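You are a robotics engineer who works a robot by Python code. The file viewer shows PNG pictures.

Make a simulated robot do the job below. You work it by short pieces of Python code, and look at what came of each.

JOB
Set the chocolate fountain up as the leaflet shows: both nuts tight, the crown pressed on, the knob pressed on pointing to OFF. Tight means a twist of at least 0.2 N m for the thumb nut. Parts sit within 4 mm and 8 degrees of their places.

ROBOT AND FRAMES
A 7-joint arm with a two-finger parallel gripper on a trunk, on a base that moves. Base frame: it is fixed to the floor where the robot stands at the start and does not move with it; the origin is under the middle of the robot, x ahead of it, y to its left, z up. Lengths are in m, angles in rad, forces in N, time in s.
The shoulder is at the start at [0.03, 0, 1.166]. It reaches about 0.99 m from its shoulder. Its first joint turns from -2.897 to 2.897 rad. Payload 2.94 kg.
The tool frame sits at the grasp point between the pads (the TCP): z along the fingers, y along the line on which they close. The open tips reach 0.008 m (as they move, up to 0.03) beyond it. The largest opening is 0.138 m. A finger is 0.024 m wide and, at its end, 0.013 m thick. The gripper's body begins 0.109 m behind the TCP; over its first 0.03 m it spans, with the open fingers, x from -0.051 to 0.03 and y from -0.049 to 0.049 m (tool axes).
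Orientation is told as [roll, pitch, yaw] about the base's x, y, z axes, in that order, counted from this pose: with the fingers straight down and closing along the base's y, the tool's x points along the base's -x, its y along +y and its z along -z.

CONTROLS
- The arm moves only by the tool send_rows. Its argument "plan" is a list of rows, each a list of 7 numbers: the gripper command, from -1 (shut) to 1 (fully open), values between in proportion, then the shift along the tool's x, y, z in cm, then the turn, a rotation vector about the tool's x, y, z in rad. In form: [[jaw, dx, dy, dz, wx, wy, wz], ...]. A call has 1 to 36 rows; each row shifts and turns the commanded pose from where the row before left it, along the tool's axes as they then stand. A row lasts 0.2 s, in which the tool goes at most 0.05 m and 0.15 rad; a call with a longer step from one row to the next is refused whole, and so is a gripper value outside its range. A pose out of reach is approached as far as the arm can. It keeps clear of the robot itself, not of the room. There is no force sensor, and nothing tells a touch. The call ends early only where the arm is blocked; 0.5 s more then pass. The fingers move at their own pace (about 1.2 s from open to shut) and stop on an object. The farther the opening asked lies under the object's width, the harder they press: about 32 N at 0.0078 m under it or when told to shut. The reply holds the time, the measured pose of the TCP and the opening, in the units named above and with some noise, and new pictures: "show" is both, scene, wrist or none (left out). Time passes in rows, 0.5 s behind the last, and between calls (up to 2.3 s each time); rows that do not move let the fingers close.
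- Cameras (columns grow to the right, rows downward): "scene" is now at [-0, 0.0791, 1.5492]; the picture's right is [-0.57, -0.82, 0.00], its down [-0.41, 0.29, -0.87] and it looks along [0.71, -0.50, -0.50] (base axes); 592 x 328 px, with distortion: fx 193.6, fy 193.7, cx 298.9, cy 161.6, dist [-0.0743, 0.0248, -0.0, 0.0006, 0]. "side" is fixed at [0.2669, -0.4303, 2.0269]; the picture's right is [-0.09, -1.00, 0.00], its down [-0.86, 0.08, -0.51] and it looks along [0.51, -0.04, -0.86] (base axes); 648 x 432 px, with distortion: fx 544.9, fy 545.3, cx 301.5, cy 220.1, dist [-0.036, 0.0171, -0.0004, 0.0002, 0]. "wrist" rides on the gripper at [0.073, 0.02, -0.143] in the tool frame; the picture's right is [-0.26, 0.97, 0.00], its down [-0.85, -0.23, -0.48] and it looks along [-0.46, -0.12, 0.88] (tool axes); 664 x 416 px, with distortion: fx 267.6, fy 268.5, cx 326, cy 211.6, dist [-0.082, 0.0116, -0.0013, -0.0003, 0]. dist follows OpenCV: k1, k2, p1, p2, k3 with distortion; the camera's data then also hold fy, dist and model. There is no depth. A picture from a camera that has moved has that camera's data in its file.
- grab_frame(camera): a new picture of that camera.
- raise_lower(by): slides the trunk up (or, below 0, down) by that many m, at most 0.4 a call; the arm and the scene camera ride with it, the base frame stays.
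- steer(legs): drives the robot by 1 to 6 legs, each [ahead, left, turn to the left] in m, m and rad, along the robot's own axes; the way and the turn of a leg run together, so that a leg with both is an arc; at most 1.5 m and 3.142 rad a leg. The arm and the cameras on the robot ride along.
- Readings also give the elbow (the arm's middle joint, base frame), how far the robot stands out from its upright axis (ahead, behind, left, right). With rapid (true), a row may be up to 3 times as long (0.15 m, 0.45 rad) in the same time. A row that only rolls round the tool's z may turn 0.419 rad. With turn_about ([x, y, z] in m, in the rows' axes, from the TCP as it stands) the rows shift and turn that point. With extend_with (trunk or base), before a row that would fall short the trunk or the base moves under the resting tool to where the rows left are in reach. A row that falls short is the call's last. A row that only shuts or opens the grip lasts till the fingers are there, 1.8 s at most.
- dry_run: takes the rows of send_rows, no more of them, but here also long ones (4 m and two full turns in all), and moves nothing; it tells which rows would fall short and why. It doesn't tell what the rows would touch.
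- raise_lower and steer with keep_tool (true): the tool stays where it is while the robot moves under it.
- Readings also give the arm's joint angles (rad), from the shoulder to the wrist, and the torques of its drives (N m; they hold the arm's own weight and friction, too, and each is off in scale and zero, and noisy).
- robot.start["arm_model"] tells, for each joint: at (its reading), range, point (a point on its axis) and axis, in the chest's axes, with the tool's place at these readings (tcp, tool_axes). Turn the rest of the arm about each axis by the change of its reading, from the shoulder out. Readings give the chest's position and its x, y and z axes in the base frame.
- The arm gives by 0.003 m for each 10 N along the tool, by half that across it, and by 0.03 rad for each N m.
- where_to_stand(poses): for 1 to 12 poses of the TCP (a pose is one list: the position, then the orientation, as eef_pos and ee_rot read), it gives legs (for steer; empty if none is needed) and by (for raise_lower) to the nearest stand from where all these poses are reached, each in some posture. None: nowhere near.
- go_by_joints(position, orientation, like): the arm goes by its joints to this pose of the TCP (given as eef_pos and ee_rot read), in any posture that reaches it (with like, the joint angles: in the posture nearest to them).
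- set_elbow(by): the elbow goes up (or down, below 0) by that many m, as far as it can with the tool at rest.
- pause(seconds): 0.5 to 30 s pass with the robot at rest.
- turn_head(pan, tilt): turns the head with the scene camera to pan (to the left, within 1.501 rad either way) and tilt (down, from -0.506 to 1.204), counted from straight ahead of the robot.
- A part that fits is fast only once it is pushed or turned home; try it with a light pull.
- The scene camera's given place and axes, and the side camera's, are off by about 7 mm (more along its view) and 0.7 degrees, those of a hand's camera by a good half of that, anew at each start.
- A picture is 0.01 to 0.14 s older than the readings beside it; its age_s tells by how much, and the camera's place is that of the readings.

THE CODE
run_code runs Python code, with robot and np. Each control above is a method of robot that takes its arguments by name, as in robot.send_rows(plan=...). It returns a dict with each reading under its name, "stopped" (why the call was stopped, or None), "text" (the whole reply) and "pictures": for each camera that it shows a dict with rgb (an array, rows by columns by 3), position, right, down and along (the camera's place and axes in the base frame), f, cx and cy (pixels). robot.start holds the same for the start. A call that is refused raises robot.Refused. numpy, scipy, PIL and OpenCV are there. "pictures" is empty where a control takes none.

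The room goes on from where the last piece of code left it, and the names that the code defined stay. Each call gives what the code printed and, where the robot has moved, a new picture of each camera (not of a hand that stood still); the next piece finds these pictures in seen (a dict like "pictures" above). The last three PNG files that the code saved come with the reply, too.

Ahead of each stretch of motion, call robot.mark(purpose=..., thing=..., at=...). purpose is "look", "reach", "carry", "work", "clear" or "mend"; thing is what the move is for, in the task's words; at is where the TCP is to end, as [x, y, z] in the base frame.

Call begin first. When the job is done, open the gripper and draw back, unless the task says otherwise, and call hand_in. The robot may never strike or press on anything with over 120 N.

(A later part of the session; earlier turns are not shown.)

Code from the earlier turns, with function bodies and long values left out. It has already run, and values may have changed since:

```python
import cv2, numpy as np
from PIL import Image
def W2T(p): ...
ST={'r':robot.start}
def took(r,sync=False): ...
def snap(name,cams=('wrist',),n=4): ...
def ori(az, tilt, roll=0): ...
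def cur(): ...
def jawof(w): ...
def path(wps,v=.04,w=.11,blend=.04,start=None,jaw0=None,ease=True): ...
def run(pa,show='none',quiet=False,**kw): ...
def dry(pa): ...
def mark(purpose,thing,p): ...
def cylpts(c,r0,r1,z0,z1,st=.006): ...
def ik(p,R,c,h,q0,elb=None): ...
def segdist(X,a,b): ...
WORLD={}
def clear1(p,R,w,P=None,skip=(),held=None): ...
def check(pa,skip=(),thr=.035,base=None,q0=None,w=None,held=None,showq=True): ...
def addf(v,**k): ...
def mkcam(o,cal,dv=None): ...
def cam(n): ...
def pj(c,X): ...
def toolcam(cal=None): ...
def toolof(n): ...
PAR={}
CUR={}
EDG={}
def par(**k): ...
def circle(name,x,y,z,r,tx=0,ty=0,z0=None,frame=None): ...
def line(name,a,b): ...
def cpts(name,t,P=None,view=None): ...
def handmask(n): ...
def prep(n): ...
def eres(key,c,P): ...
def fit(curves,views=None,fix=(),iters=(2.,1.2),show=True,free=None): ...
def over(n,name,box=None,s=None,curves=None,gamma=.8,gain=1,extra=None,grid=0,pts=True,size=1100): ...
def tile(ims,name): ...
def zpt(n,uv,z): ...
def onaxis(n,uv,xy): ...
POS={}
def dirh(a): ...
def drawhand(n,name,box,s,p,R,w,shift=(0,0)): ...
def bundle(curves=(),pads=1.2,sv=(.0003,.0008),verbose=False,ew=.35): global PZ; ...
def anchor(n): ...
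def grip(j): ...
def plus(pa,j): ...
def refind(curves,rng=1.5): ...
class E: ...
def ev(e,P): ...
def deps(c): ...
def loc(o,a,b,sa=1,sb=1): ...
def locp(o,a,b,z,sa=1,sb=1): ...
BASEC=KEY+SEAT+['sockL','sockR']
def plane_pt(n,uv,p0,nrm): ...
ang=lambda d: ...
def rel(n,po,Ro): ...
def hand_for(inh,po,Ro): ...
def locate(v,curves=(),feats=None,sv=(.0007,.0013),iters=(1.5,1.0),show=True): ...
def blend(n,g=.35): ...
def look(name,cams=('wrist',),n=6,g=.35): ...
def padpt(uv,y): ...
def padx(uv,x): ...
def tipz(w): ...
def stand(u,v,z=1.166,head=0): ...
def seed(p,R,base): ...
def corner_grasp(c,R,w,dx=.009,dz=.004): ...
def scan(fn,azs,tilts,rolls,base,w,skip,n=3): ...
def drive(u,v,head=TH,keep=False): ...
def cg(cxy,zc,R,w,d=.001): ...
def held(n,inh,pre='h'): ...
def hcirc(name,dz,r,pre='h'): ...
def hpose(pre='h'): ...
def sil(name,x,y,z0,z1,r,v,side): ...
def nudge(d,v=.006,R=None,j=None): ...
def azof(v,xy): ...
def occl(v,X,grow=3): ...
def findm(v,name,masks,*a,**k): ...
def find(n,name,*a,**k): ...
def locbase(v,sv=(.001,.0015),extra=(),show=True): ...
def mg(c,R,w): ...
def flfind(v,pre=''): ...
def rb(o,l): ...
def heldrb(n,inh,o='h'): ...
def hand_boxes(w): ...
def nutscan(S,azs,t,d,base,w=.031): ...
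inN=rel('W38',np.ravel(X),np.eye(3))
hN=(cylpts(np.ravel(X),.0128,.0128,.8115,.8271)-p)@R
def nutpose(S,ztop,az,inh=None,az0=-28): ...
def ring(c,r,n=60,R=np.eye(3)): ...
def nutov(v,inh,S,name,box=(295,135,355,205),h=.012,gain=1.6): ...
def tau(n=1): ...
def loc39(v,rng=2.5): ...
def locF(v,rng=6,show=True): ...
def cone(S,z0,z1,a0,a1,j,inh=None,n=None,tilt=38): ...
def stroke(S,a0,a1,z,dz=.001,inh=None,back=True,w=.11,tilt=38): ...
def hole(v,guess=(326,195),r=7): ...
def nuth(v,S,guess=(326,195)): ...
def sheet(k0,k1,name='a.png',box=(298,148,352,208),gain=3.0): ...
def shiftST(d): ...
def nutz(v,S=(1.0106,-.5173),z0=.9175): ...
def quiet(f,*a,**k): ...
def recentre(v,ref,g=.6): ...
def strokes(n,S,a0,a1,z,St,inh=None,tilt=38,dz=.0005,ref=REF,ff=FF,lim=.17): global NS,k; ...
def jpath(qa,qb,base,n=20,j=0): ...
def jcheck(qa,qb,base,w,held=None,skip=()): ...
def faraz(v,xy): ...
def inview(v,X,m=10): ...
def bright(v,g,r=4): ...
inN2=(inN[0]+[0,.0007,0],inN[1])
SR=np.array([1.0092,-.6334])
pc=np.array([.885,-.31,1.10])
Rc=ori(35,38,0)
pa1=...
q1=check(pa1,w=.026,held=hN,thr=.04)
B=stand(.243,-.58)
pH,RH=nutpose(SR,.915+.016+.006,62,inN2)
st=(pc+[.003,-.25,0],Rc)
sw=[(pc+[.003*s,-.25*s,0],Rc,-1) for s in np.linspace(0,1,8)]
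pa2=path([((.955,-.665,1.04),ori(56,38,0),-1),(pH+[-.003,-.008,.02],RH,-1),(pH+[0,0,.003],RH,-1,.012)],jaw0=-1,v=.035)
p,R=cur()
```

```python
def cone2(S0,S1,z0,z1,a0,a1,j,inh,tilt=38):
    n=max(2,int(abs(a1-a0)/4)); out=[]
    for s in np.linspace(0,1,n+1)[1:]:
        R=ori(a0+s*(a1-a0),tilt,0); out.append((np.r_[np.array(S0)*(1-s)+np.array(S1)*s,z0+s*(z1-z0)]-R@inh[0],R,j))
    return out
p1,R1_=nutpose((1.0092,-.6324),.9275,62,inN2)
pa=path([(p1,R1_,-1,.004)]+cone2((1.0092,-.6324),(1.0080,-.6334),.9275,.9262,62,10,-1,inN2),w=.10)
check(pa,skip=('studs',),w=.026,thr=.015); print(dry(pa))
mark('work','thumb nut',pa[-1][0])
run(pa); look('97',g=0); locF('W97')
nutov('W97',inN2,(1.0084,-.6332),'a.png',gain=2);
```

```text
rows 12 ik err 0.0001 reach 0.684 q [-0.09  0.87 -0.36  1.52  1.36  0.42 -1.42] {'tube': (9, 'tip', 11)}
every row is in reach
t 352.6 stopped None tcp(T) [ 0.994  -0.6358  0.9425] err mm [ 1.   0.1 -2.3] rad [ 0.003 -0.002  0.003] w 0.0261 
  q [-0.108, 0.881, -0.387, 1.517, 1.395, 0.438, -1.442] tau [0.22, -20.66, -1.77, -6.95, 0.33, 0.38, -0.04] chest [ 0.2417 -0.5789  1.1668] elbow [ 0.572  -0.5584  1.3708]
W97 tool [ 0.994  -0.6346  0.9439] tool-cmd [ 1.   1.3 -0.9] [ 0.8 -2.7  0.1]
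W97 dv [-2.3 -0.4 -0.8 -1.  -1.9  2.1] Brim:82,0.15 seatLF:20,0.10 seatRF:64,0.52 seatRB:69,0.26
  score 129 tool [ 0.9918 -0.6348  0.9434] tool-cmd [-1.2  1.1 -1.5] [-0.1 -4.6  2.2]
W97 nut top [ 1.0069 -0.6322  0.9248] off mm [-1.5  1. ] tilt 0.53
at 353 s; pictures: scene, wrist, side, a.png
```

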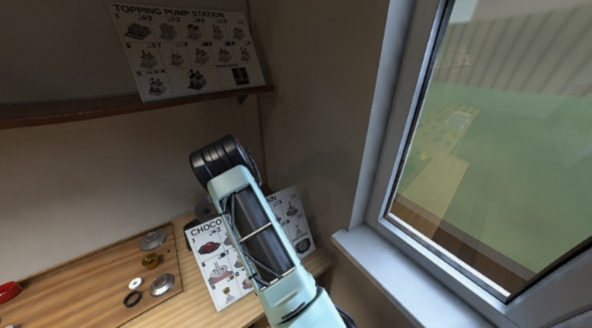

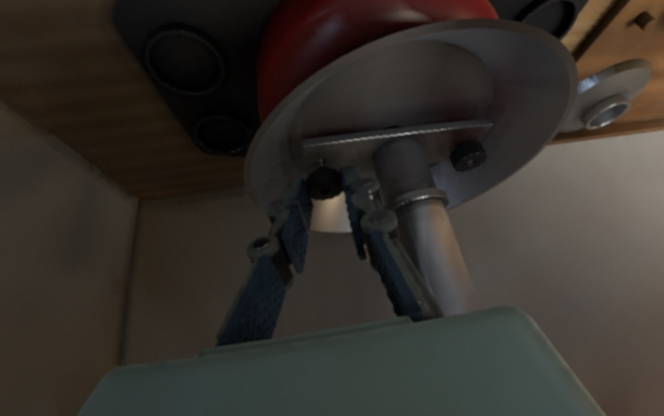

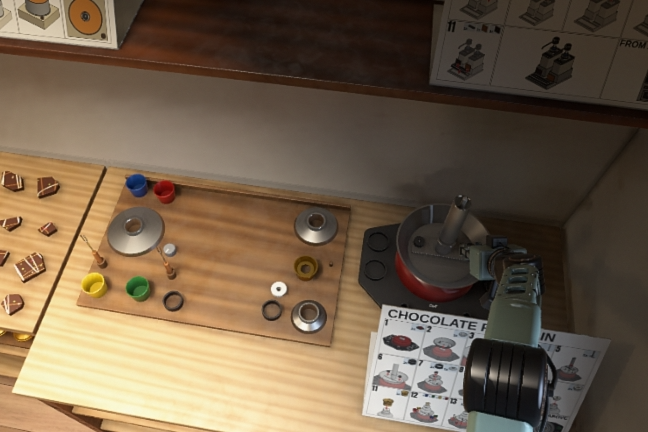

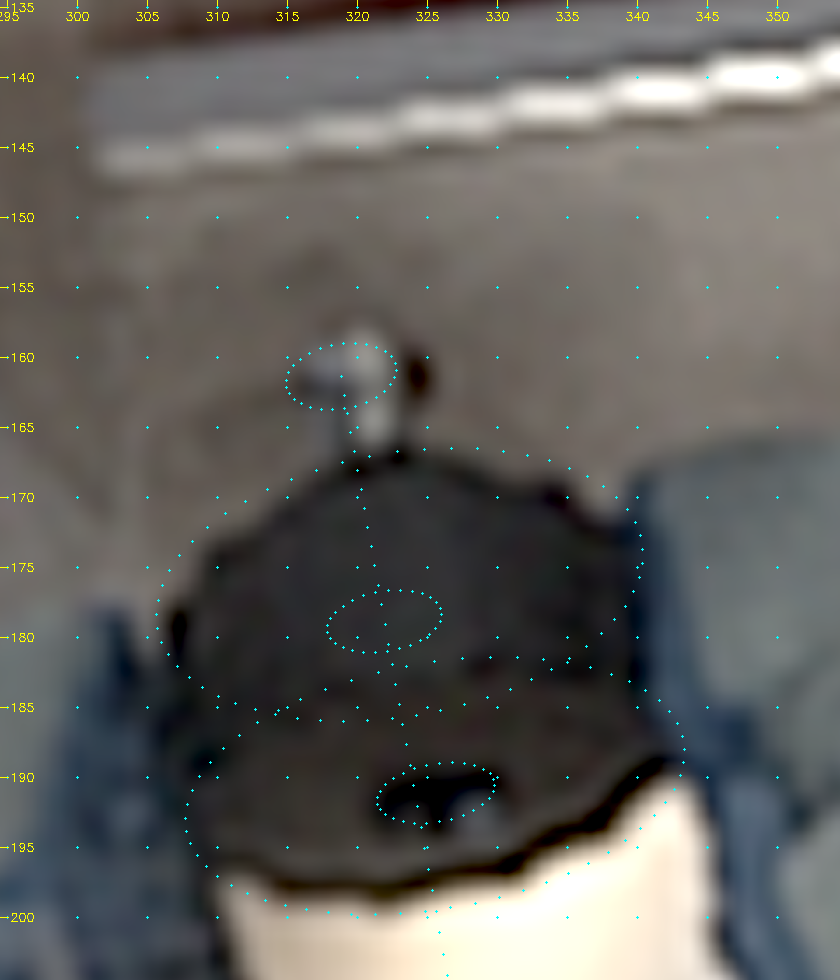

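```python
JO=jawof(.0325); SRc=np.array([1.0085,-.6328]); ST_R=(1.008,-.6326)
p1,R1_=nutpose(SRc,.9165,11,inN2)
run(path([(p1,R1_,-1,.003)])); look('98',g=0); locF('W98'); print(nutz('W98',ST_R,.919))
run(grip(JO)); look('99',g=0); locF('W99'); print(nutz('W99',ST_R,.919))
sheet(97,100,gain=3)
```

```text
t 353.8 stopped None tcp(T) [ 0.9946 -0.6356  0.9365] err mm [ 1.  -0.1  1.4] rad [ 0.002 -0.004 -0.002] w 0.0261 
  q [-0.091, 0.894, -0.37, 1.508, 1.408, 0.442, -1.478] tau [-0.59, -16.36, -1.02, -4.42, -0.22, 0.33, -0.15] chest [ 0.2424 -0.5796  1.1673] elbow [ 0.5717 -0.5646  1.3669]
W98 tool [ 0.9945 -0.6359  0.9377] tool-cmd [ 1.  -0.3  2.6] [ 4.1 -5.5 -0.3]
W98 dv [-1.9  0.7 -0.5 -2.6 -2.6 -0.9] Brim:73,0.16 seatLF:44,0.35 seatRF:107,0.34 seatRB:66,0.33
  score 155 tool [ 0.9929 -0.6355  0.9376] tool-cmd [-0.7  0.   2.5] [ 1.5 -8.1 -1.1]
0.9191060174032627
t 354.5 stopped None tcp(T) [ 0.9955 -0.6354  0.932 ] err mm [ 2.   0.2 -3.1] rad [ 0.007  0.004 -0.001] w 0.0329 
  q [-0.089, 0.902, -0.368, 1.504, 1.407, 0.445, -1.471] tau [-0.04, -20.94, -2.44, -7.31, 0.42, -0.17, -0.01] chest [ 0.2429 -0.5795  1.1672] elbow [ 0.5745 -0.5636  1.3648]
W99 tool [ 0.9923 -0.6355  0.9329] tool-cmd [-1.3  0.1 -2.2] [ 9.8  2.5 -0.1]
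W99 dv [-0.1  1.4 -0.9 -2.5 -3.1  1.8] Brim:77,0.20 seatLF:52,0.37 seatRF:110,0.33 seatRB:71,0.28
  score 169 tool [ 0.9924 -0.634   0.9324] tool-cmd [-1.2  1.6 -2.7] [ 7.3 -0.6  1.7]
0.9192691712104902
at 354 s; pictures: scene, wrist, side, a.png
```

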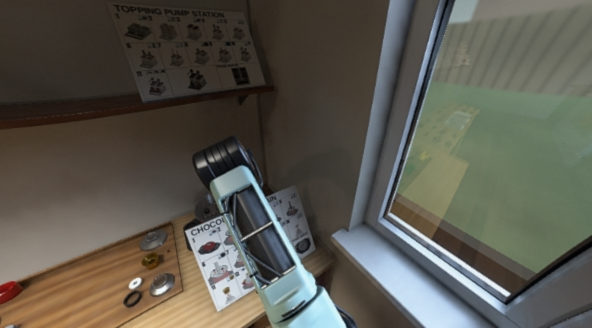

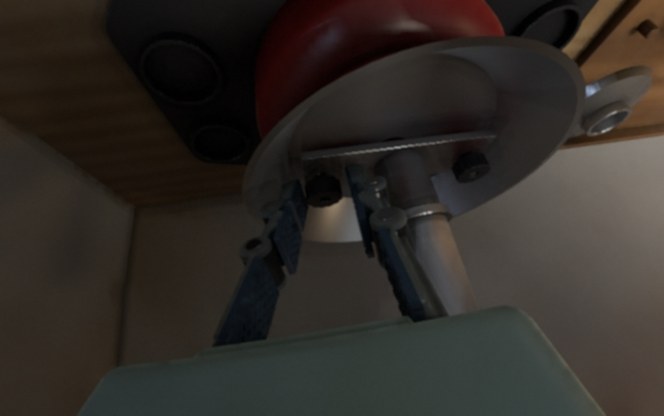

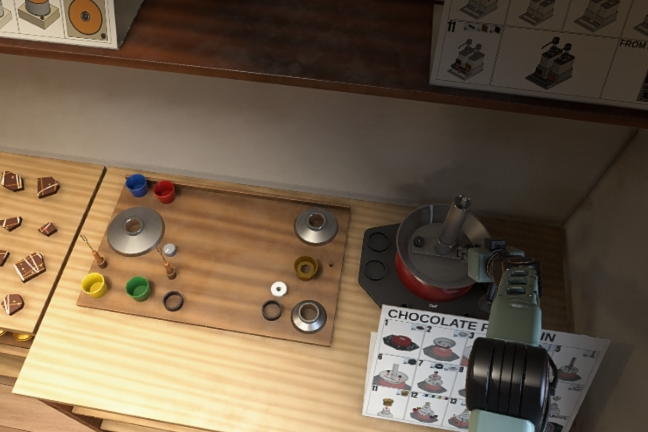

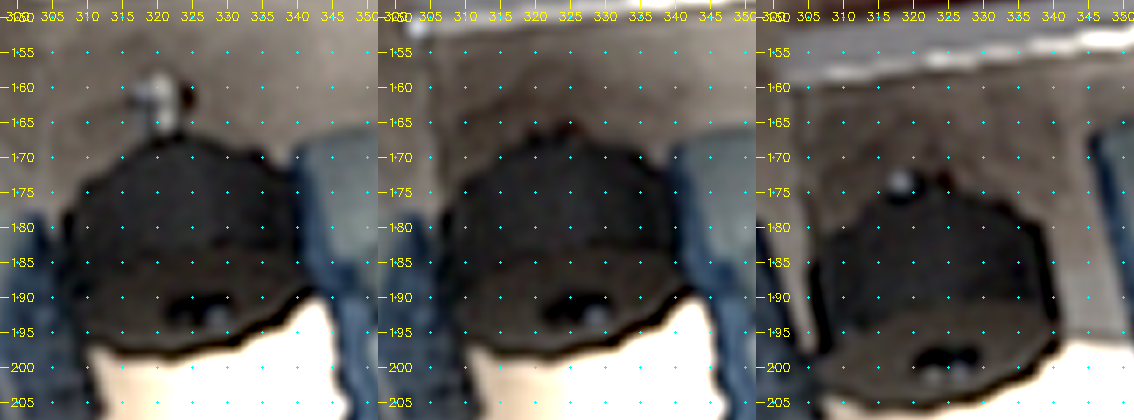

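```python
REFR=np.array([-.0012,.0,-.0010]); recentre('W99',REFR,1.); k=100; NS=0
mark('work','thumb nut',nutpose(SRc,.916,10,inN2)[0])
print(dry(path(cone(SRc,.9165,.9165,11,66,JO,inN2),w=.135,jaw0=JO)))
k0=k; strokes(5,SRc,66,10,.9165,ST_R,inh=inN2,ref=REFR,ff=np.zeros(3),dz=.001,lim=.13); sheet(k0,k); print(ST['r']['joint angles'],W2T(np.array(ST['r']['elbow'])))
```

```text
every row is in reach
1 W100 tau [  0.73 -19.16  -1.81  -6.99   0.42   0.22   0.04] w 0.0248 free tau1,7 [ 0.14 -0.06] drift [ 0.2 -0.4  0.2] nut 0.9193
2 W101 tau [ -0.03 -19.89  -1.27  -6.37   0.52   0.26  -0.06] w 0.0260 free tau1,7 [ 0.92 -0.03] drift [0.1 0.5 0. ] nut 0.9189
3 W102 tau [ -0.63 -19.01  -0.4   -5.41   0.2    0.63  -0.07] w 0.0252 free tau1,7 [ 0.75 -0.11] drift [-0.5  2.   0.3] nut 0.9188
4 W103 tau [  0.72 -18.52  -2.19  -6.2    0.2    0.12  -0.07] w 0.0258 free tau1,7 [ 0.38 -0.02] drift [ 0.1 -0.4 -0. ] nut 0.9196
5 W104 tau [  0.74 -19.37  -1.47  -5.78   0.36  -0.02  -0.11] w 0.0253 free tau1,7 [ 0.3  -0.05] drift [ 0.2 -0.  -0.5] nut 0.9187
[-0.079, 0.894, -0.344, 1.51, 1.391, 0.417, -1.454] [ 0.5704 -0.5676  1.3691]
at 384 s; pictures: scene, wrist, side, a.png
```

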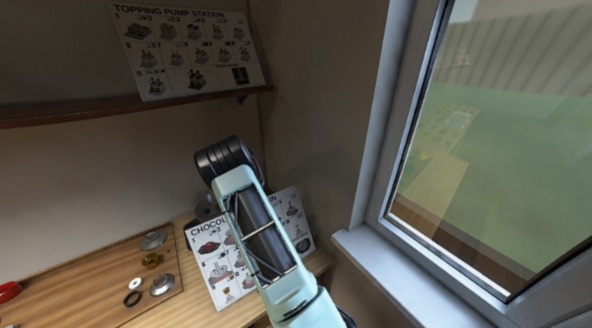

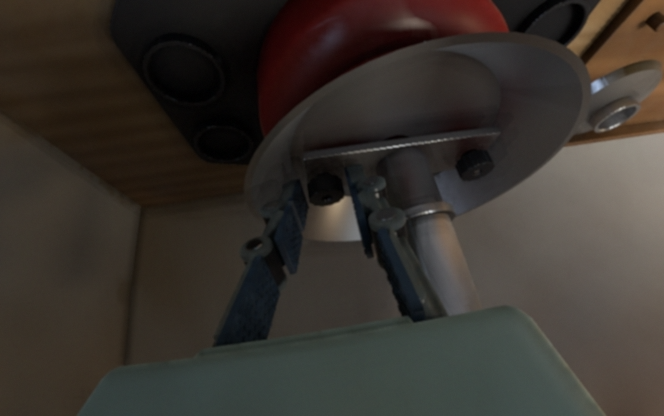

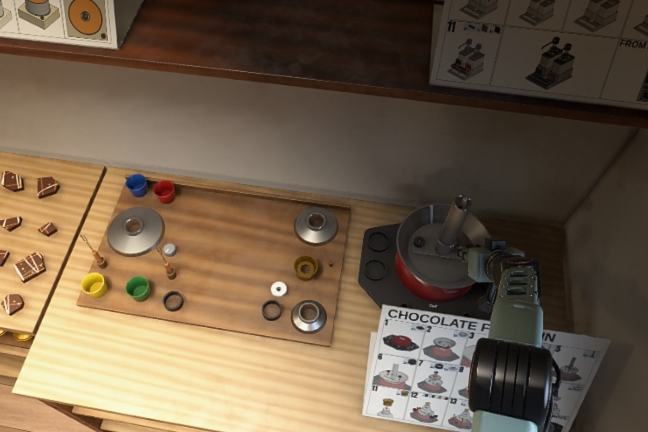

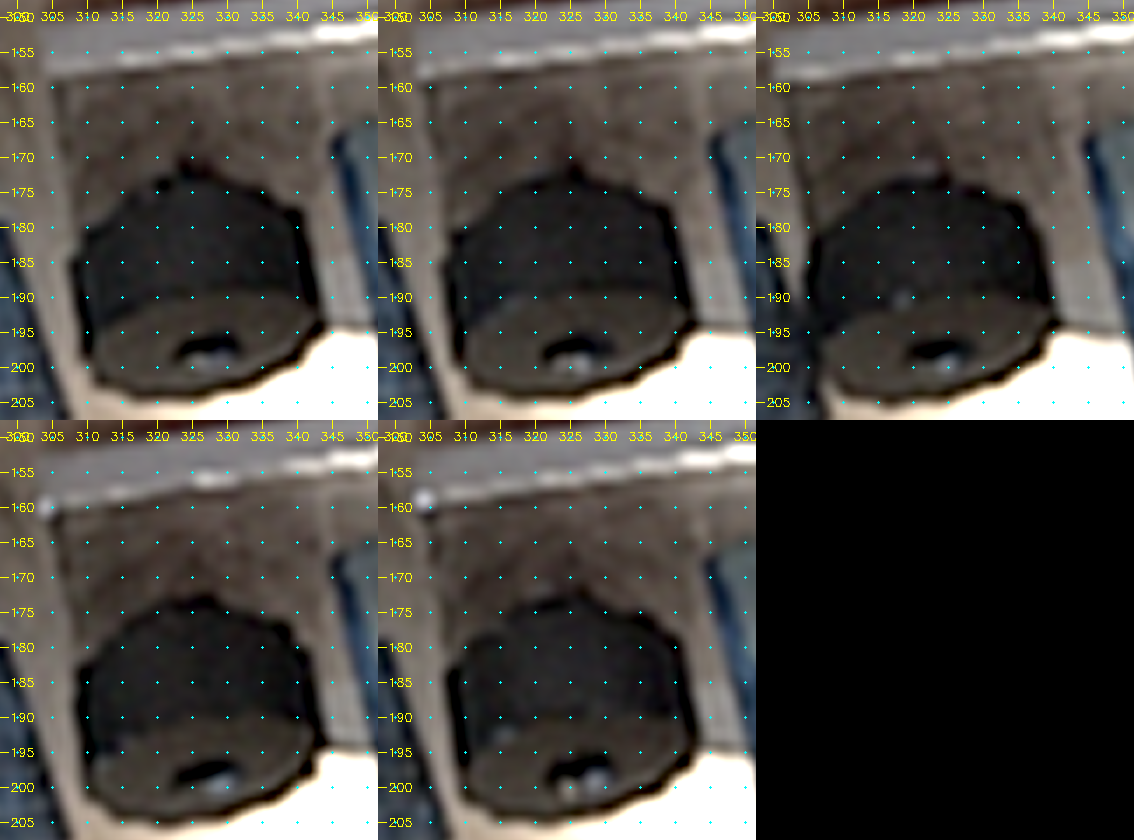

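```python
k0=k; strokes(11,SRc,67,10,.9162,ST_R,inh=inN2,ref=REFR,ff=np.array([0,.0001,0]),dz=.0005,lim=.13); sheet(max(k0,k-6),k); print(ST['r']['joint angles'],W2T(np.array(ST['r']['elbow'])))
```

```text
6 W105 tau [  0.55 -20.91  -1.51  -6.99   0.43   0.05  -0.15] w 0.0256 free tau1,7 [ 0.49 -0.1 ] drift [-0.2  0.7  0.6] nut 0.9191
7 W106 tau [  1.54 -24.35  -3.34  -8.72   0.58  -0.46  -0.02] w 0.0255 free tau1,7 [ 0.71 -0.14] drift [ 0.9 -0.6  0.8] nut 0.9187
8 W107 tau [  1.16 -20.94  -2.37  -6.42   0.33  -0.26  -0.1 ] w 0.0252 free tau1,7 [ 0.08 -0.02] drift [ 0.2 -1.1  0.1] nut 0.9187
9 W108 tau [  1.56 -21.44  -2.06  -6.97   0.51  -0.28  -0.06] w 0.0258 free tau1,7 [ 0.35 -0.02] drift [-0.  -1.   0.3] nut 0.9184
10 W109 tau [  0.   -21.02  -1.34  -8.13   0.45   0.09  -0.08] w 0.0252 free tau1,7 [-0.23 -0.04] drift [ 0.7 -0.2  0.1] nut 0.9184
11 W110 tau [ -0.24 -24.2   -1.91  -9.46   0.68  -0.14   0.02] w 0.0260 free tau1,7 [ 0.91 -0.1 ] drift [-0.  -1.1  1. ] nut 0.9181
12 W111 tau [  0.85 -21.11  -1.39  -7.06   0.39  -0.14  -0.1 ] w 0.0256 free tau1,7 [ 0.6  -0.08] drift [ 0.3 -0.4  0.7] nut 0.9179
13 W112 tau [  0.23 -20.99  -1.03  -6.78   0.48   0.13   0.08] w 0.0255 free tau1,7 [ 0.88 -0.11] drift [ 0.4 -0.1 -0.1] nut 0.9180
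14 W113 tau [  1.43 -21.61  -1.78  -7.16   0.5   -0.3   -0.13] w 0.0260 free tau1,7 [ 0.24 -0.03] drift [ 0.3 -1.   0.3] nut 0.9182
15 W114 tau [  1.44 -20.59  -2.13  -7.57   0.36  -0.23  -0.02] w 0.0246 free tau1,7 [ 0.33 -0.09] drift [ 0.6 -1.1  0.3] nut 0.9175
16 W115 tau [  0.02 -17.89  -0.91  -5.26   0.11   0.51  -0.01] w 0.0262 free tau1,7 [ 0.27 -0.03] drift [ 0.3 -0.2 -0.3] nut 0.9174
[-0.009, 0.878, -0.241, 1.503, 1.264, 0.365, -1.388] [ 0.5737 -0.5858  1.3701]
at 452 s; pictures: scene, wrist, side, a.png
```

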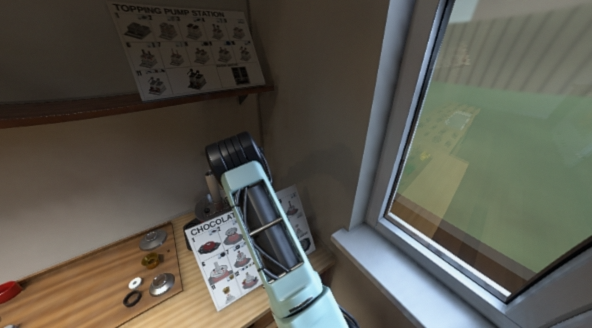

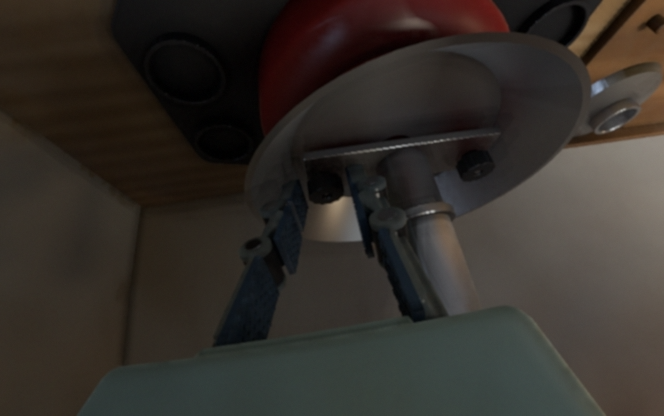

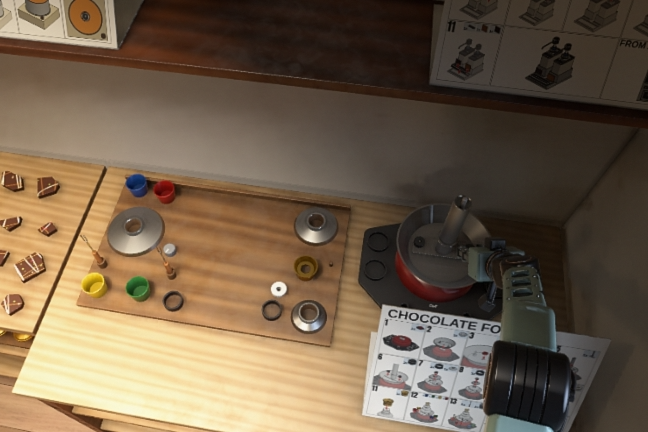

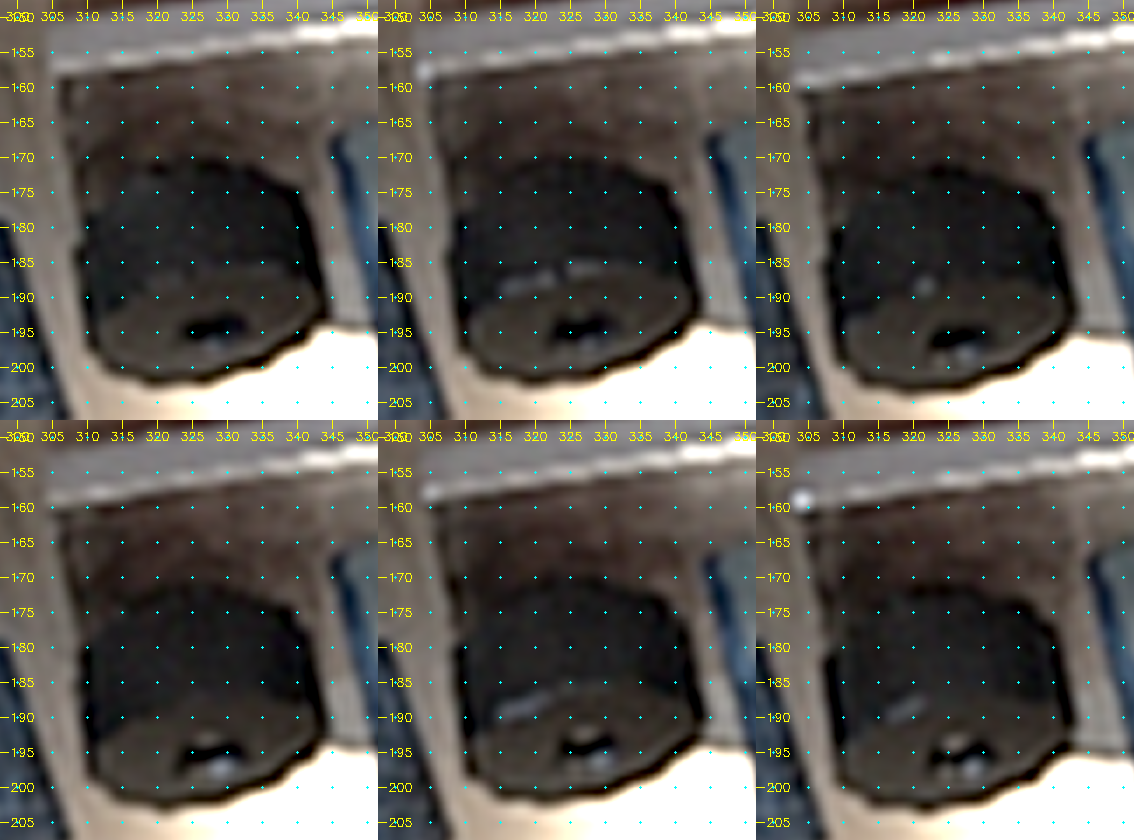

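```python
k0=k; strokes(9,SRc,67,10,.9155,ST_R,inh=inN2,ref=REFR,ff=np.array([.0001,-.0001,0]),dz=.0005,lim=.12); sheet(max(k0,k-6),k); print(ST['r']['joint angles'],W2T(np.array(ST['r']['elbow'])))
```

```text
17 W116 tau [  0.14 -24.46  -1.8   -9.6    0.61  -0.25   0.  ] w 0.0258 free tau1,7 [ 0.6  -0.03] drift [ 0.6 -0.2  2.1] nut 0.9172
18 W117 tau [  1.14 -20.75  -1.04  -8.11   0.52  -0.29  -0.06] w 0.0257 free tau1,7 [ 0.88 -0.1 ] drift [-0.1 -0.3  0.3] nut 0.9170
19 W118 tau [  0.75 -21.03  -0.62  -6.74   0.34  -0.04  -0.14] w 0.0262 free tau1,7 [ 0.6  -0.11] drift [-0.  -0.6  0.7] nut 0.9173
20 W119 tau [ -1.11 -18.97   0.3   -6.41   0.29   0.84   0.1 ] w 0.0248 free tau1,7 [ 0.65 -0.02] drift [ 0.4  0.7 -0.1] nut 0.9167
21 W120 tau [  1.62 -20.25  -1.76  -6.58   0.23  -0.09  -0.03] w 0.0261 free tau1,7 [ 0.82 -0.12] drift [ 0.1 -1.   0.5] nut 0.9170
22 W121 tau [  0.52 -20.04  -0.95  -6.87   0.3   -0.28  -0.14] w 0.0253 free tau1,7 [ 0.41 -0.07] drift [ 0.1 -0.6  0.9] nut 0.9166
23 W122 tau [  0.46 -20.36  -1.45  -7.74   0.35  -0.34   0.03] w 0.0260 free tau1,7 [ 0.59 -0.09] drift [ 0.2 -0.5  0.2] nut 0.9161
24 W123 tau [  1.49 -20.62  -1.25  -7.14   0.39  -0.45  -0.12] w 0.0257 free tau1,7 [ 0.28 -0.04] drift [ 0.5 -0.9  0.6] nut 0.9163
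25 W124 tau [  0.75 -19.5   -0.88  -6.69   0.24   0.27  -0.06] w 0.0249 free tau1,7 [ 0.13 -0.02] drift [ 0.2 -0.2 -0.1] nut 0.9158
[0.044, 0.873, -0.166, 1.504, 1.22, 0.332, -1.381] [ 0.5685 -0.6007  1.3686]
at 509 s; pictures: scene, wrist, side, a.png
```

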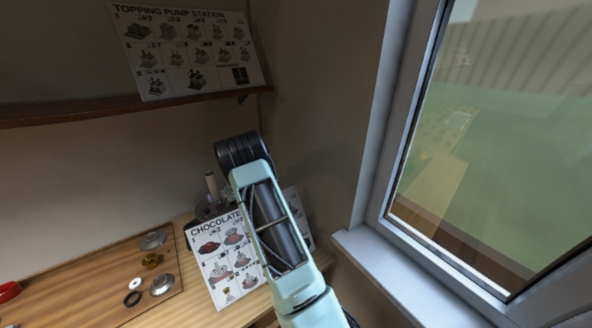

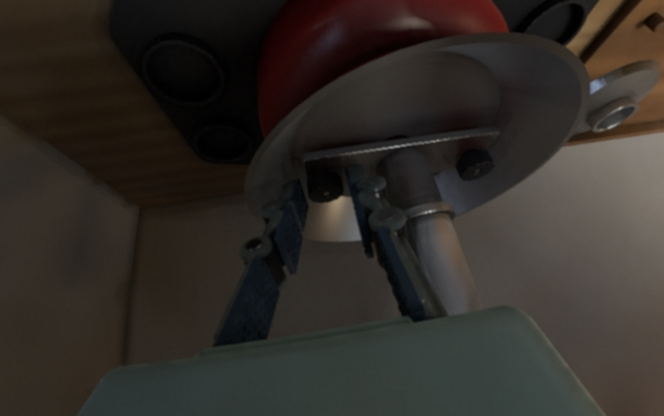

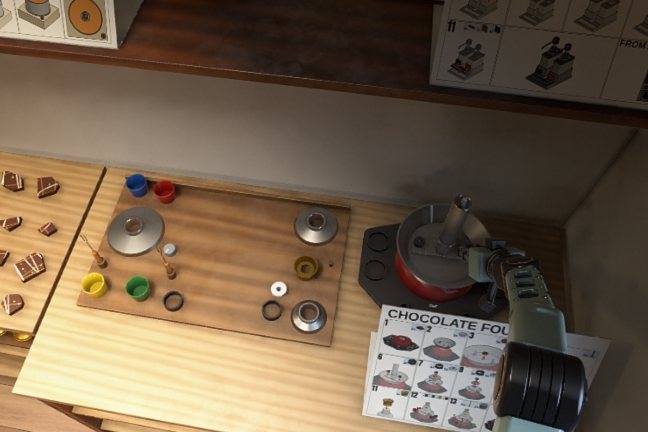

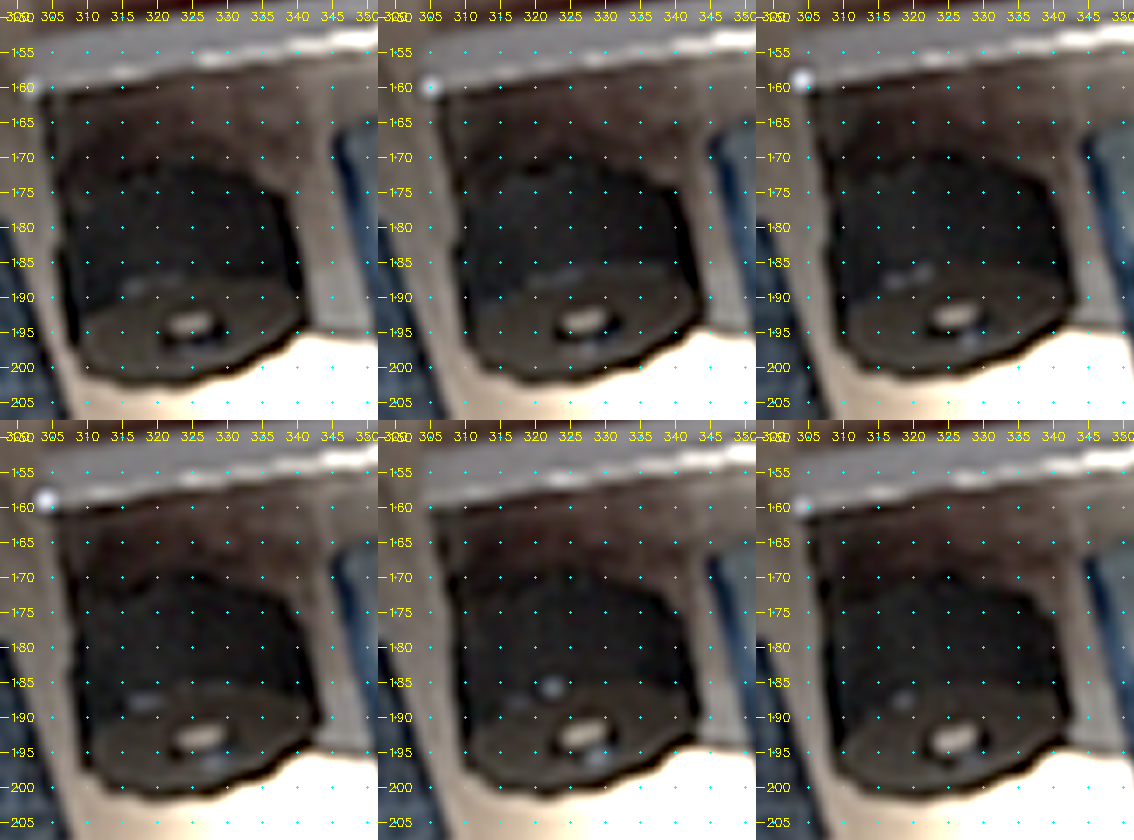

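```python
k0=k; wl=.0249
for i in range(4):
    p,R=cur(); ac=np.degrees(np.arctan2(R[1,2],R[0,2]))
    pa=plus(path(cone(SRc,.9147,.9152,ac,67,JO,inN2),w=.135,jaw0=JO),-1)
    pa+=path(cone(SRc,.9152,.9147,67,13,-1,inN2),w=.11,start=pa[-1][:2],jaw0=-1)
    r=run(pa); NS+=1; t1=tau().copy(); w=r['width']; snap(str(k),('wrist',),6); k+=1
    if r['stopped'] or t1[6]>.08 or (i>0 and abs(w-wl)<.00025): break
    wl=w; run(grip(JO),quiet=True); snap(str(k),('wrist',),6); v='W%d'%k; k+=1; quiet(locF,v,show=False); d=recentre(v,REFR)
    print(NS,v,'free tau7',tau()[6].round(2),'drift',(d*1e3).round(1),'nut %.4f'%nutz(v,ST_R,.9155))
sheet(max(k0,k-6),k)
```

```text
t 514.3 stopped None tcp(T) [ 0.9946 -0.637   0.933 ] err mm [ 0.9 -0.9 -0.3] rad [0.006 0.009 0.004] w 0.0253 
  q [0.07, 0.878, -0.15, 1.485, 1.175, 0.367, -1.396] tau [0.91, -21.39, -1.26, -7.48, 0.55, -0.5, 0.07] chest [ 0.2433 -0.5782  1.1655] elbow [ 0.5681 -0.6065  1.374 ]
26 W126 free tau7 -0.09 drift [ 0.2 -0.6  0.2] nut 0.9151
t 520.3 stopped None tcp(T) [ 0.9946 -0.637   0.9326] err mm [ 0.9 -0.9 -0.7] rad [0.001 0.006 0.009] w 0.0257 
  q [0.07, 0.88, -0.148, 1.485, 1.175, 0.367, -1.405] tau [0.83, -20.72, -1.01, -6.46, 0.64, -0.21, 0.3] chest [ 0.2434 -0.578   1.1657] elbow [ 0.5681 -0.6065  1.374 ]
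at 520 s; pictures: scene, wrist, side, a.png
```

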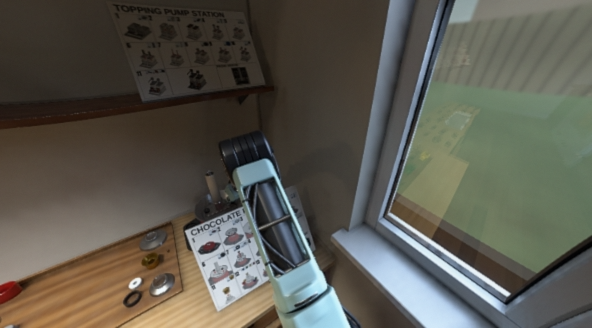

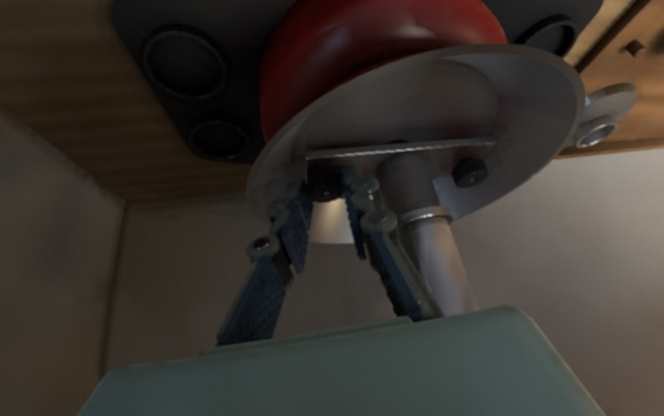

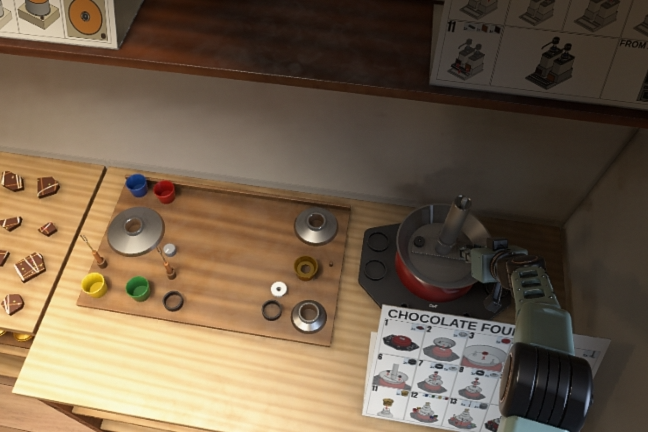

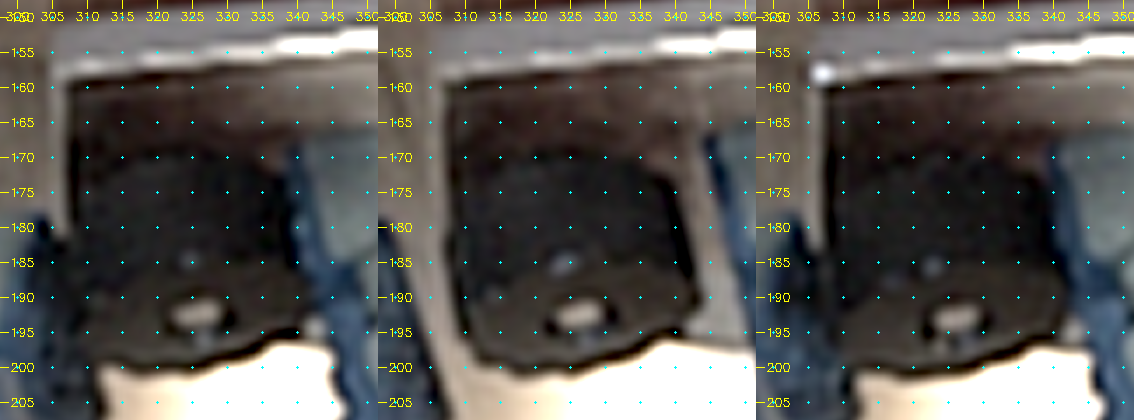

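```python
r=run(path(cone(SRc,.9147,.9147,13,9.5,-1,inN2),w=.08,jaw0=-1)); snap('128',('wrist',),6)
took(robot.pause(seconds=.5)); print(tau().round(2),ST['r']['width'])
sheet(126,129)
```

```text
t 521.3 stopped None tcp(T) [ 0.9953 -0.6364  0.9306] err mm [ 1.8 -1.2 -2.7] rad [0.002 0.006 0.007] w 0.0262 
  q [0.045, 0.869, -0.155, 1.508, 1.196, 0.314, -1.361] tau [0.12, -21.67, -0.28, -7.89, 0.7, -0.22, 0.31] chest [ 0.2432 -0.5783  1.1657] elbow [ 0.5673 -0.6002  1.371 ]
[  0.85 -21.19  -0.02  -8.14   0.69   0.02   0.06] 0.0262
at 522 s; pictures: scene, wrist, side, a.png
```

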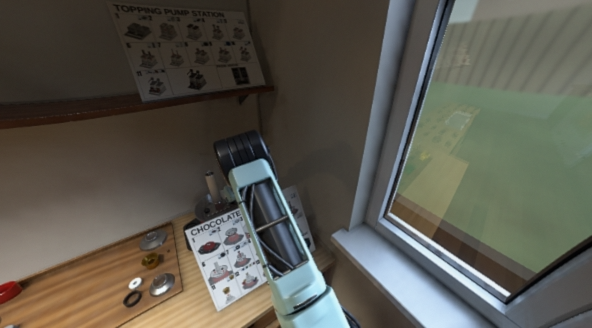

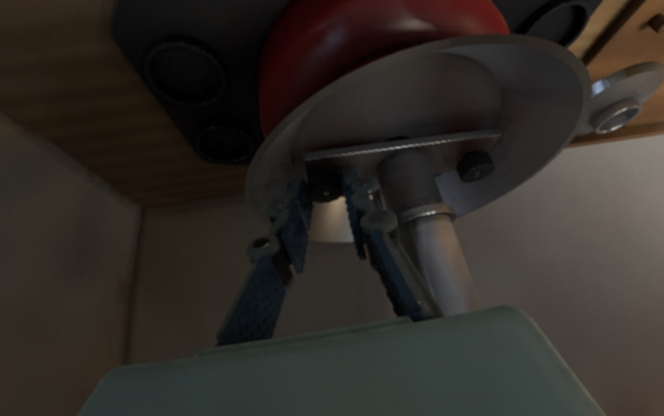

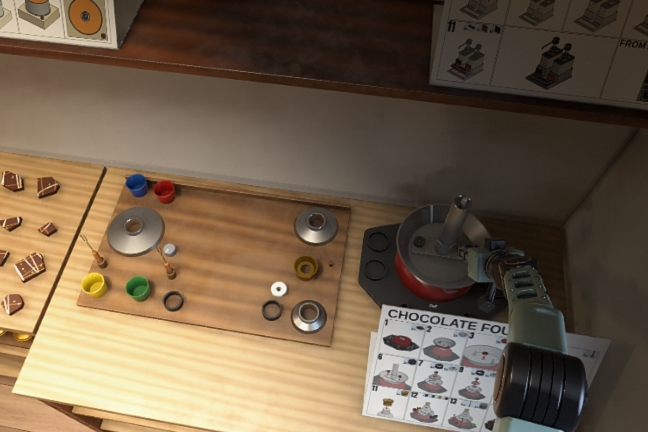

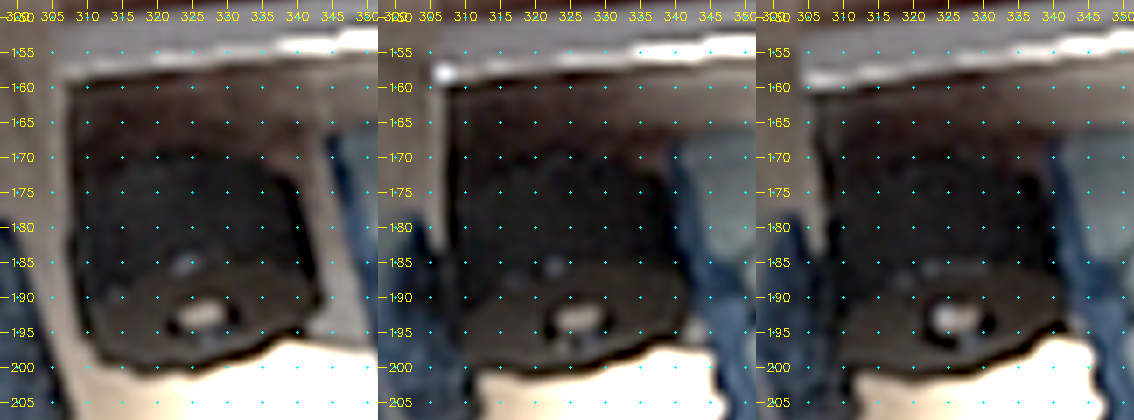

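```python
WORLD['nutR']=cylpts(np.array(ST_R),.013,.013,.899,.915)
print({k_:round(PAR[k_],4) for k_ in PAR if k_.startswith(('t2','t3','r2','w','cr'))})
print(CUR['t3in'],CUR['t3rim'],CUR['t3hub'])
T1=POS['t1'][:2]
ex=[ring(np.r_[T1,.841],.0235),ring(np.r_[T1,.841],.020),ring(np.r_[T1,.812],.07,120)]
ims=[]
for v in ['W90','W91','W14','W15','W27','W28','S0','W21','W22','W16']:
    if inview(v,np.r_[T1,.83],20):
        U=np.vstack([pj(cam(v),e) for e in ex]); c=(U.max(0)+U.min(0))/2; h=(U.max(0)-U.min(0)).max()/2+8
        b=(int(c[0]-h),int(c[1]-h),int(c[0]-h)+int(2*h),int(c[1]-h)+int(2*h)); print(v,b)
        ims.append(cv2.resize(over(v,None,box=b,s=480/int(2*h),curves=[],extra=ex),(480,480)))
while len(ims)%3: ims.append(ims[0]*0)
Image.fromarray(np.vstack([np.hstack(ims[i:i+3]) for i in range(0,len(ims),3)])).save('b.png')
```

```text
{'t3x': np.float64(0.8296), 't3y': np.float64(-0.2851), 't3z': 0.812, 't3r': 0.0415, 't3hz': np.float64(0.8408), 't3hr': 0.0235, 't2x': 1.078, 't2y': -0.269, 't2z': 0.811, 't2r': 0.055, 't2hz': 0.836, 't2hr': 0.0225, 'wx': np.float64(0.8831), 'wy': np.float64(-0.204), 'wz': np.float64(0.8257), 'wr': np.float64(0.0187), 'r2x': np.float64(0.8284), 'r2y': np.float64(-0.1971), 'r2z': np.float64(0.829), 'r2r': 0.0235, 'r2i': np.float64(0.0201), 't3i': np.float64(0.0201), 'crx': np.float64(0.9422), 'cry': np.float64(-0.2598), 'crz': np.float64(0.847), 'crr': np.float64(0.0268)}
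{'t': 'c', 'a': ('t3x', 't3y', 't3hz', 't3i', 0, 0, 't3hz'), 'frame': None} {'t': 'c', 'a': ('t3x', 't3y', 't3z', 't3r', 0, 0, 't3z'), 'frame': None} {'t': 'c', 'a': ('t3x', 't3y', 't3hz', 't3hr', 0, 0, 't3hz'), 'frame': None}
W90 (415, -3, 526, 108)
W91 (195, 116, 334, 255)
W27 (442, 50, 555, 163)
W28 (461, 41, 594, 174)
S0 (100, 196, 170, 266)
W21 (572, -15, 695, 108)
W16 (188, -432, 763, 143)
at 522 s; pictures: b.png
```

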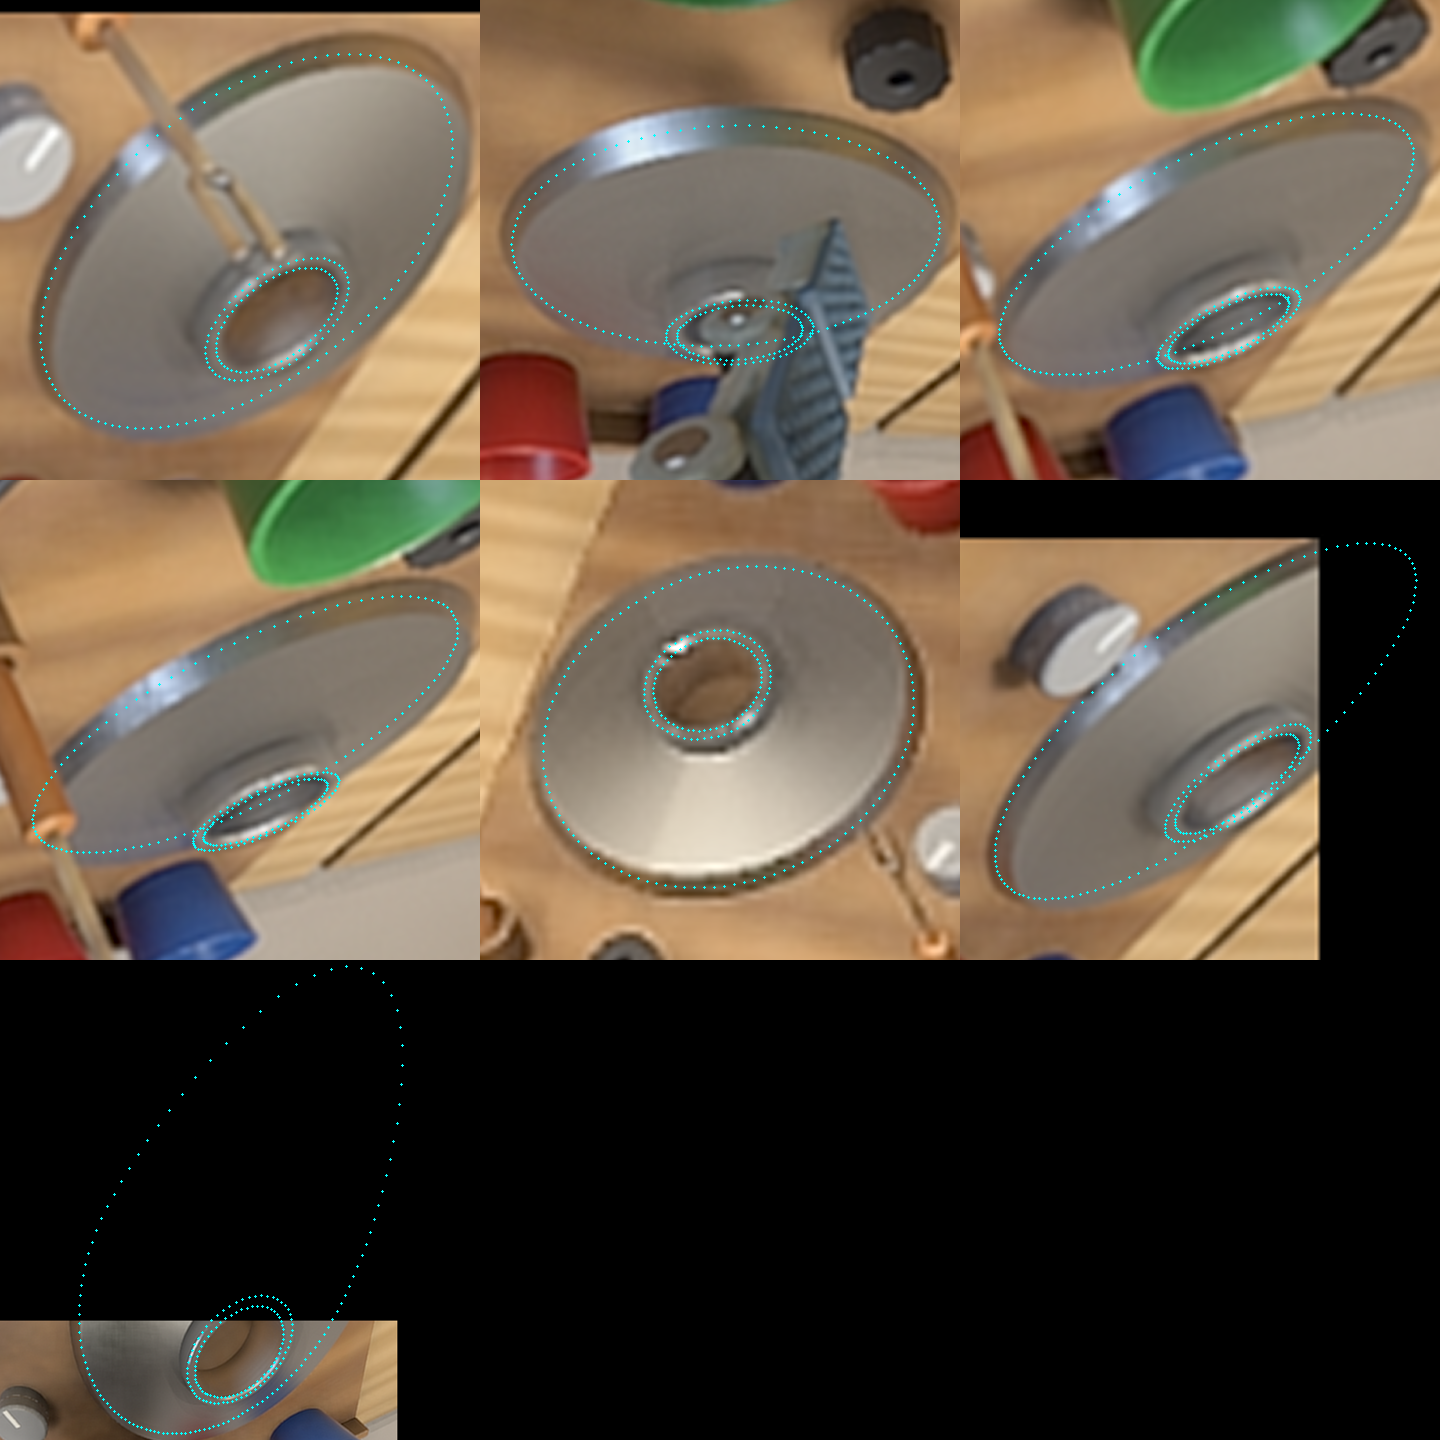

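```python
par(t1x=(T1[0],.003),t1y=(T1[1],.003),t1hz=(.8408,.002),t1i=(.0201,.0005),t1r=(.075,.003),t1z=(.812,.001),t1sz=(.819,.003),t1bz=(.831,.003),t1hr=(.0235,.0003))
circle('t1in','t1x','t1y','t1hz','t1i'); circle('t1bot','t1x','t1y','t1z','t1r'); circle('t1sk','t1x','t1y','t1sz','t1r'); circle('t1hb','t1x','t1y','t1bz','t1hr')
for v in ['W90','W91','W27','W28','S0','W21','W16']:
    a=faraz(v,T1)
    if v not in('W91',): find(v,'t1in',1.5,pol=1,thr=3,step=1.)
    if v!='W16':
        find(v,'t1bot',2.5,arc=(a+.33,a+.67),pol=0,thr=3); find(v,'t1sk',2.5,arc=(a-.2,a+.2),pol=0,thr=2)
    for k_ in [k_ for k_ in EDG if k_[0]==v and len(EDG[k_]['d'])<6]: del EDG[k_]
fit(['t1in','t1bot','t1sk'])
T1=np.array([PAR['t1x'],PAR['t1y']])
tile([over(v,None,s=5,curves=['t1in','t1bot','t1sk','t1hb']) for v in ['W90','W27']],'a.png')
def tierpts(c,R,zt):  # c xy, R rim radius, zt hub top
    return np.vstack([cylpts(np.array(c),R,R,zt-.029,zt-.022),cylpts(np.array(c),R,.0235,zt-.022,zt-.010),cylpts(np.array(c),.0235,.0235,zt-.010,zt)])
WORLD['t1']=tierpts(T1,.075,.841)
scan(lambda R:cg(T1,.8305,R,.047,.004),[5,10,15,20,25,30],[35,40],[0],stand(.243,-.23),.058,('tray','table'),n=4)
```

```text
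t1hz 840.5(0.1)  t1i 19.6(0.1)  t1r 74.0(0.1)  t1sz 817.2(0.1)  t1x 990.1(0.1)  t1y 193.6(0.1)  t1z 810.0(0.2)
    W90/t1in:79,0.17 W90/t1bot:79,0.21 W90/t1sk:76,0.21 W91/t1bot:92,0.63 W91/t1sk:44,0.52 W27/t1in:68,0.21 W27/t1bot:69,0.24 W27/t1sk:67,0.33 W28/t1in:61,0.41 W28/t1bot:77,0.14 W28/t1sk:80,0.34 S0/t1in:45,0.37 S0/t1bot:40,0.41 S0/t1sk:45,0.25 W21/t1in:83,0.48 W21/t1bot:75,0.83 W21/t1sk:47,0.74 W16/t1in:22,0.71
roll 0 tilt 35 az 5 r0.691 1:t1/tip 6:forkL/body 54:knob/k1 62:forkR/body [-0.8  1.4 -0.4  0.7  0.   0.6  0.7]
roll 0 tilt 35 az 10 r0.684 2:t1/tip 14:forkL/body 52:forkR/body 54:knob/k1 [-0.7  1.3 -0.3  0.8  0.   0.5  0.6]
roll 0 tilt 35 az 15 r0.678 1:t1/tip 22:forkL/body 42:forkR/body 55:knob/k1 [-0.7  1.3 -0.3  0.8  0.   0.5  0.4]
roll 0 tilt 35 az 20 r0.674 1:t1/tip 29:forkL/body 33:forkR/body 57:knob/k1 [-0.7  1.3 -0.2  0.9  0.   0.4  0.3]
roll 0 tilt 35 az 25 r0.671 2:t1/tip 27:forkR/body 36:forkL/body 59:knob/k1 [-0.6  1.3 -0.1  0.9  0.   0.4  0.2]
roll 0 tilt 35 az 30 r0.670 1:t1/tip 25:forkR/body 42:forkL/body 57:red/tip [-0.5  1.3 -0.   0.9  0.   0.4  0. ]
roll 0 tilt 40 az 5 r0.674 1:t1/tip 6:forkL/body 50:yellow/cam 52:knob/k1 [-0.9  1.3 -0.5  0.9  0.1  0.4  0.7]
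roll 0 tilt 40 az 10 r0.667 2:t1/tip 14:forkL/body 50:yellow/cam 51:green/cam [-0.8  1.3 -0.4  0.9  0.1  0.4  0.6]
roll 0 tilt 40 az 15 r0.660 1:t1/tip 22:forkL/body 40:forkR/body 50:green/cam [-0.8  1.3 -0.3  1.   0.   0.3  0.5]
roll 0 tilt 40 az 20 r0.655 1:t1/tip 28:forkR/body 29:forkL/body 50:green/cam [-0.7  1.2 -0.2  1.   0.   0.2  0.3]
roll 0 tilt 40 az 25 r0.652 2:t1/tip 17:forkR/body 36:forkL/body 50:green/cam [-0.6  1.2 -0.1  1.   0.   0.2  0.2]
roll 0 tilt 40 az 30 r0.651 1:t1/tip 9:forkR/body 42:forkL/body 50:green/cam [-0.5  1.2 -0.   1.   0.   0.2  0. ]
at 522 s; pictures: a.png
```

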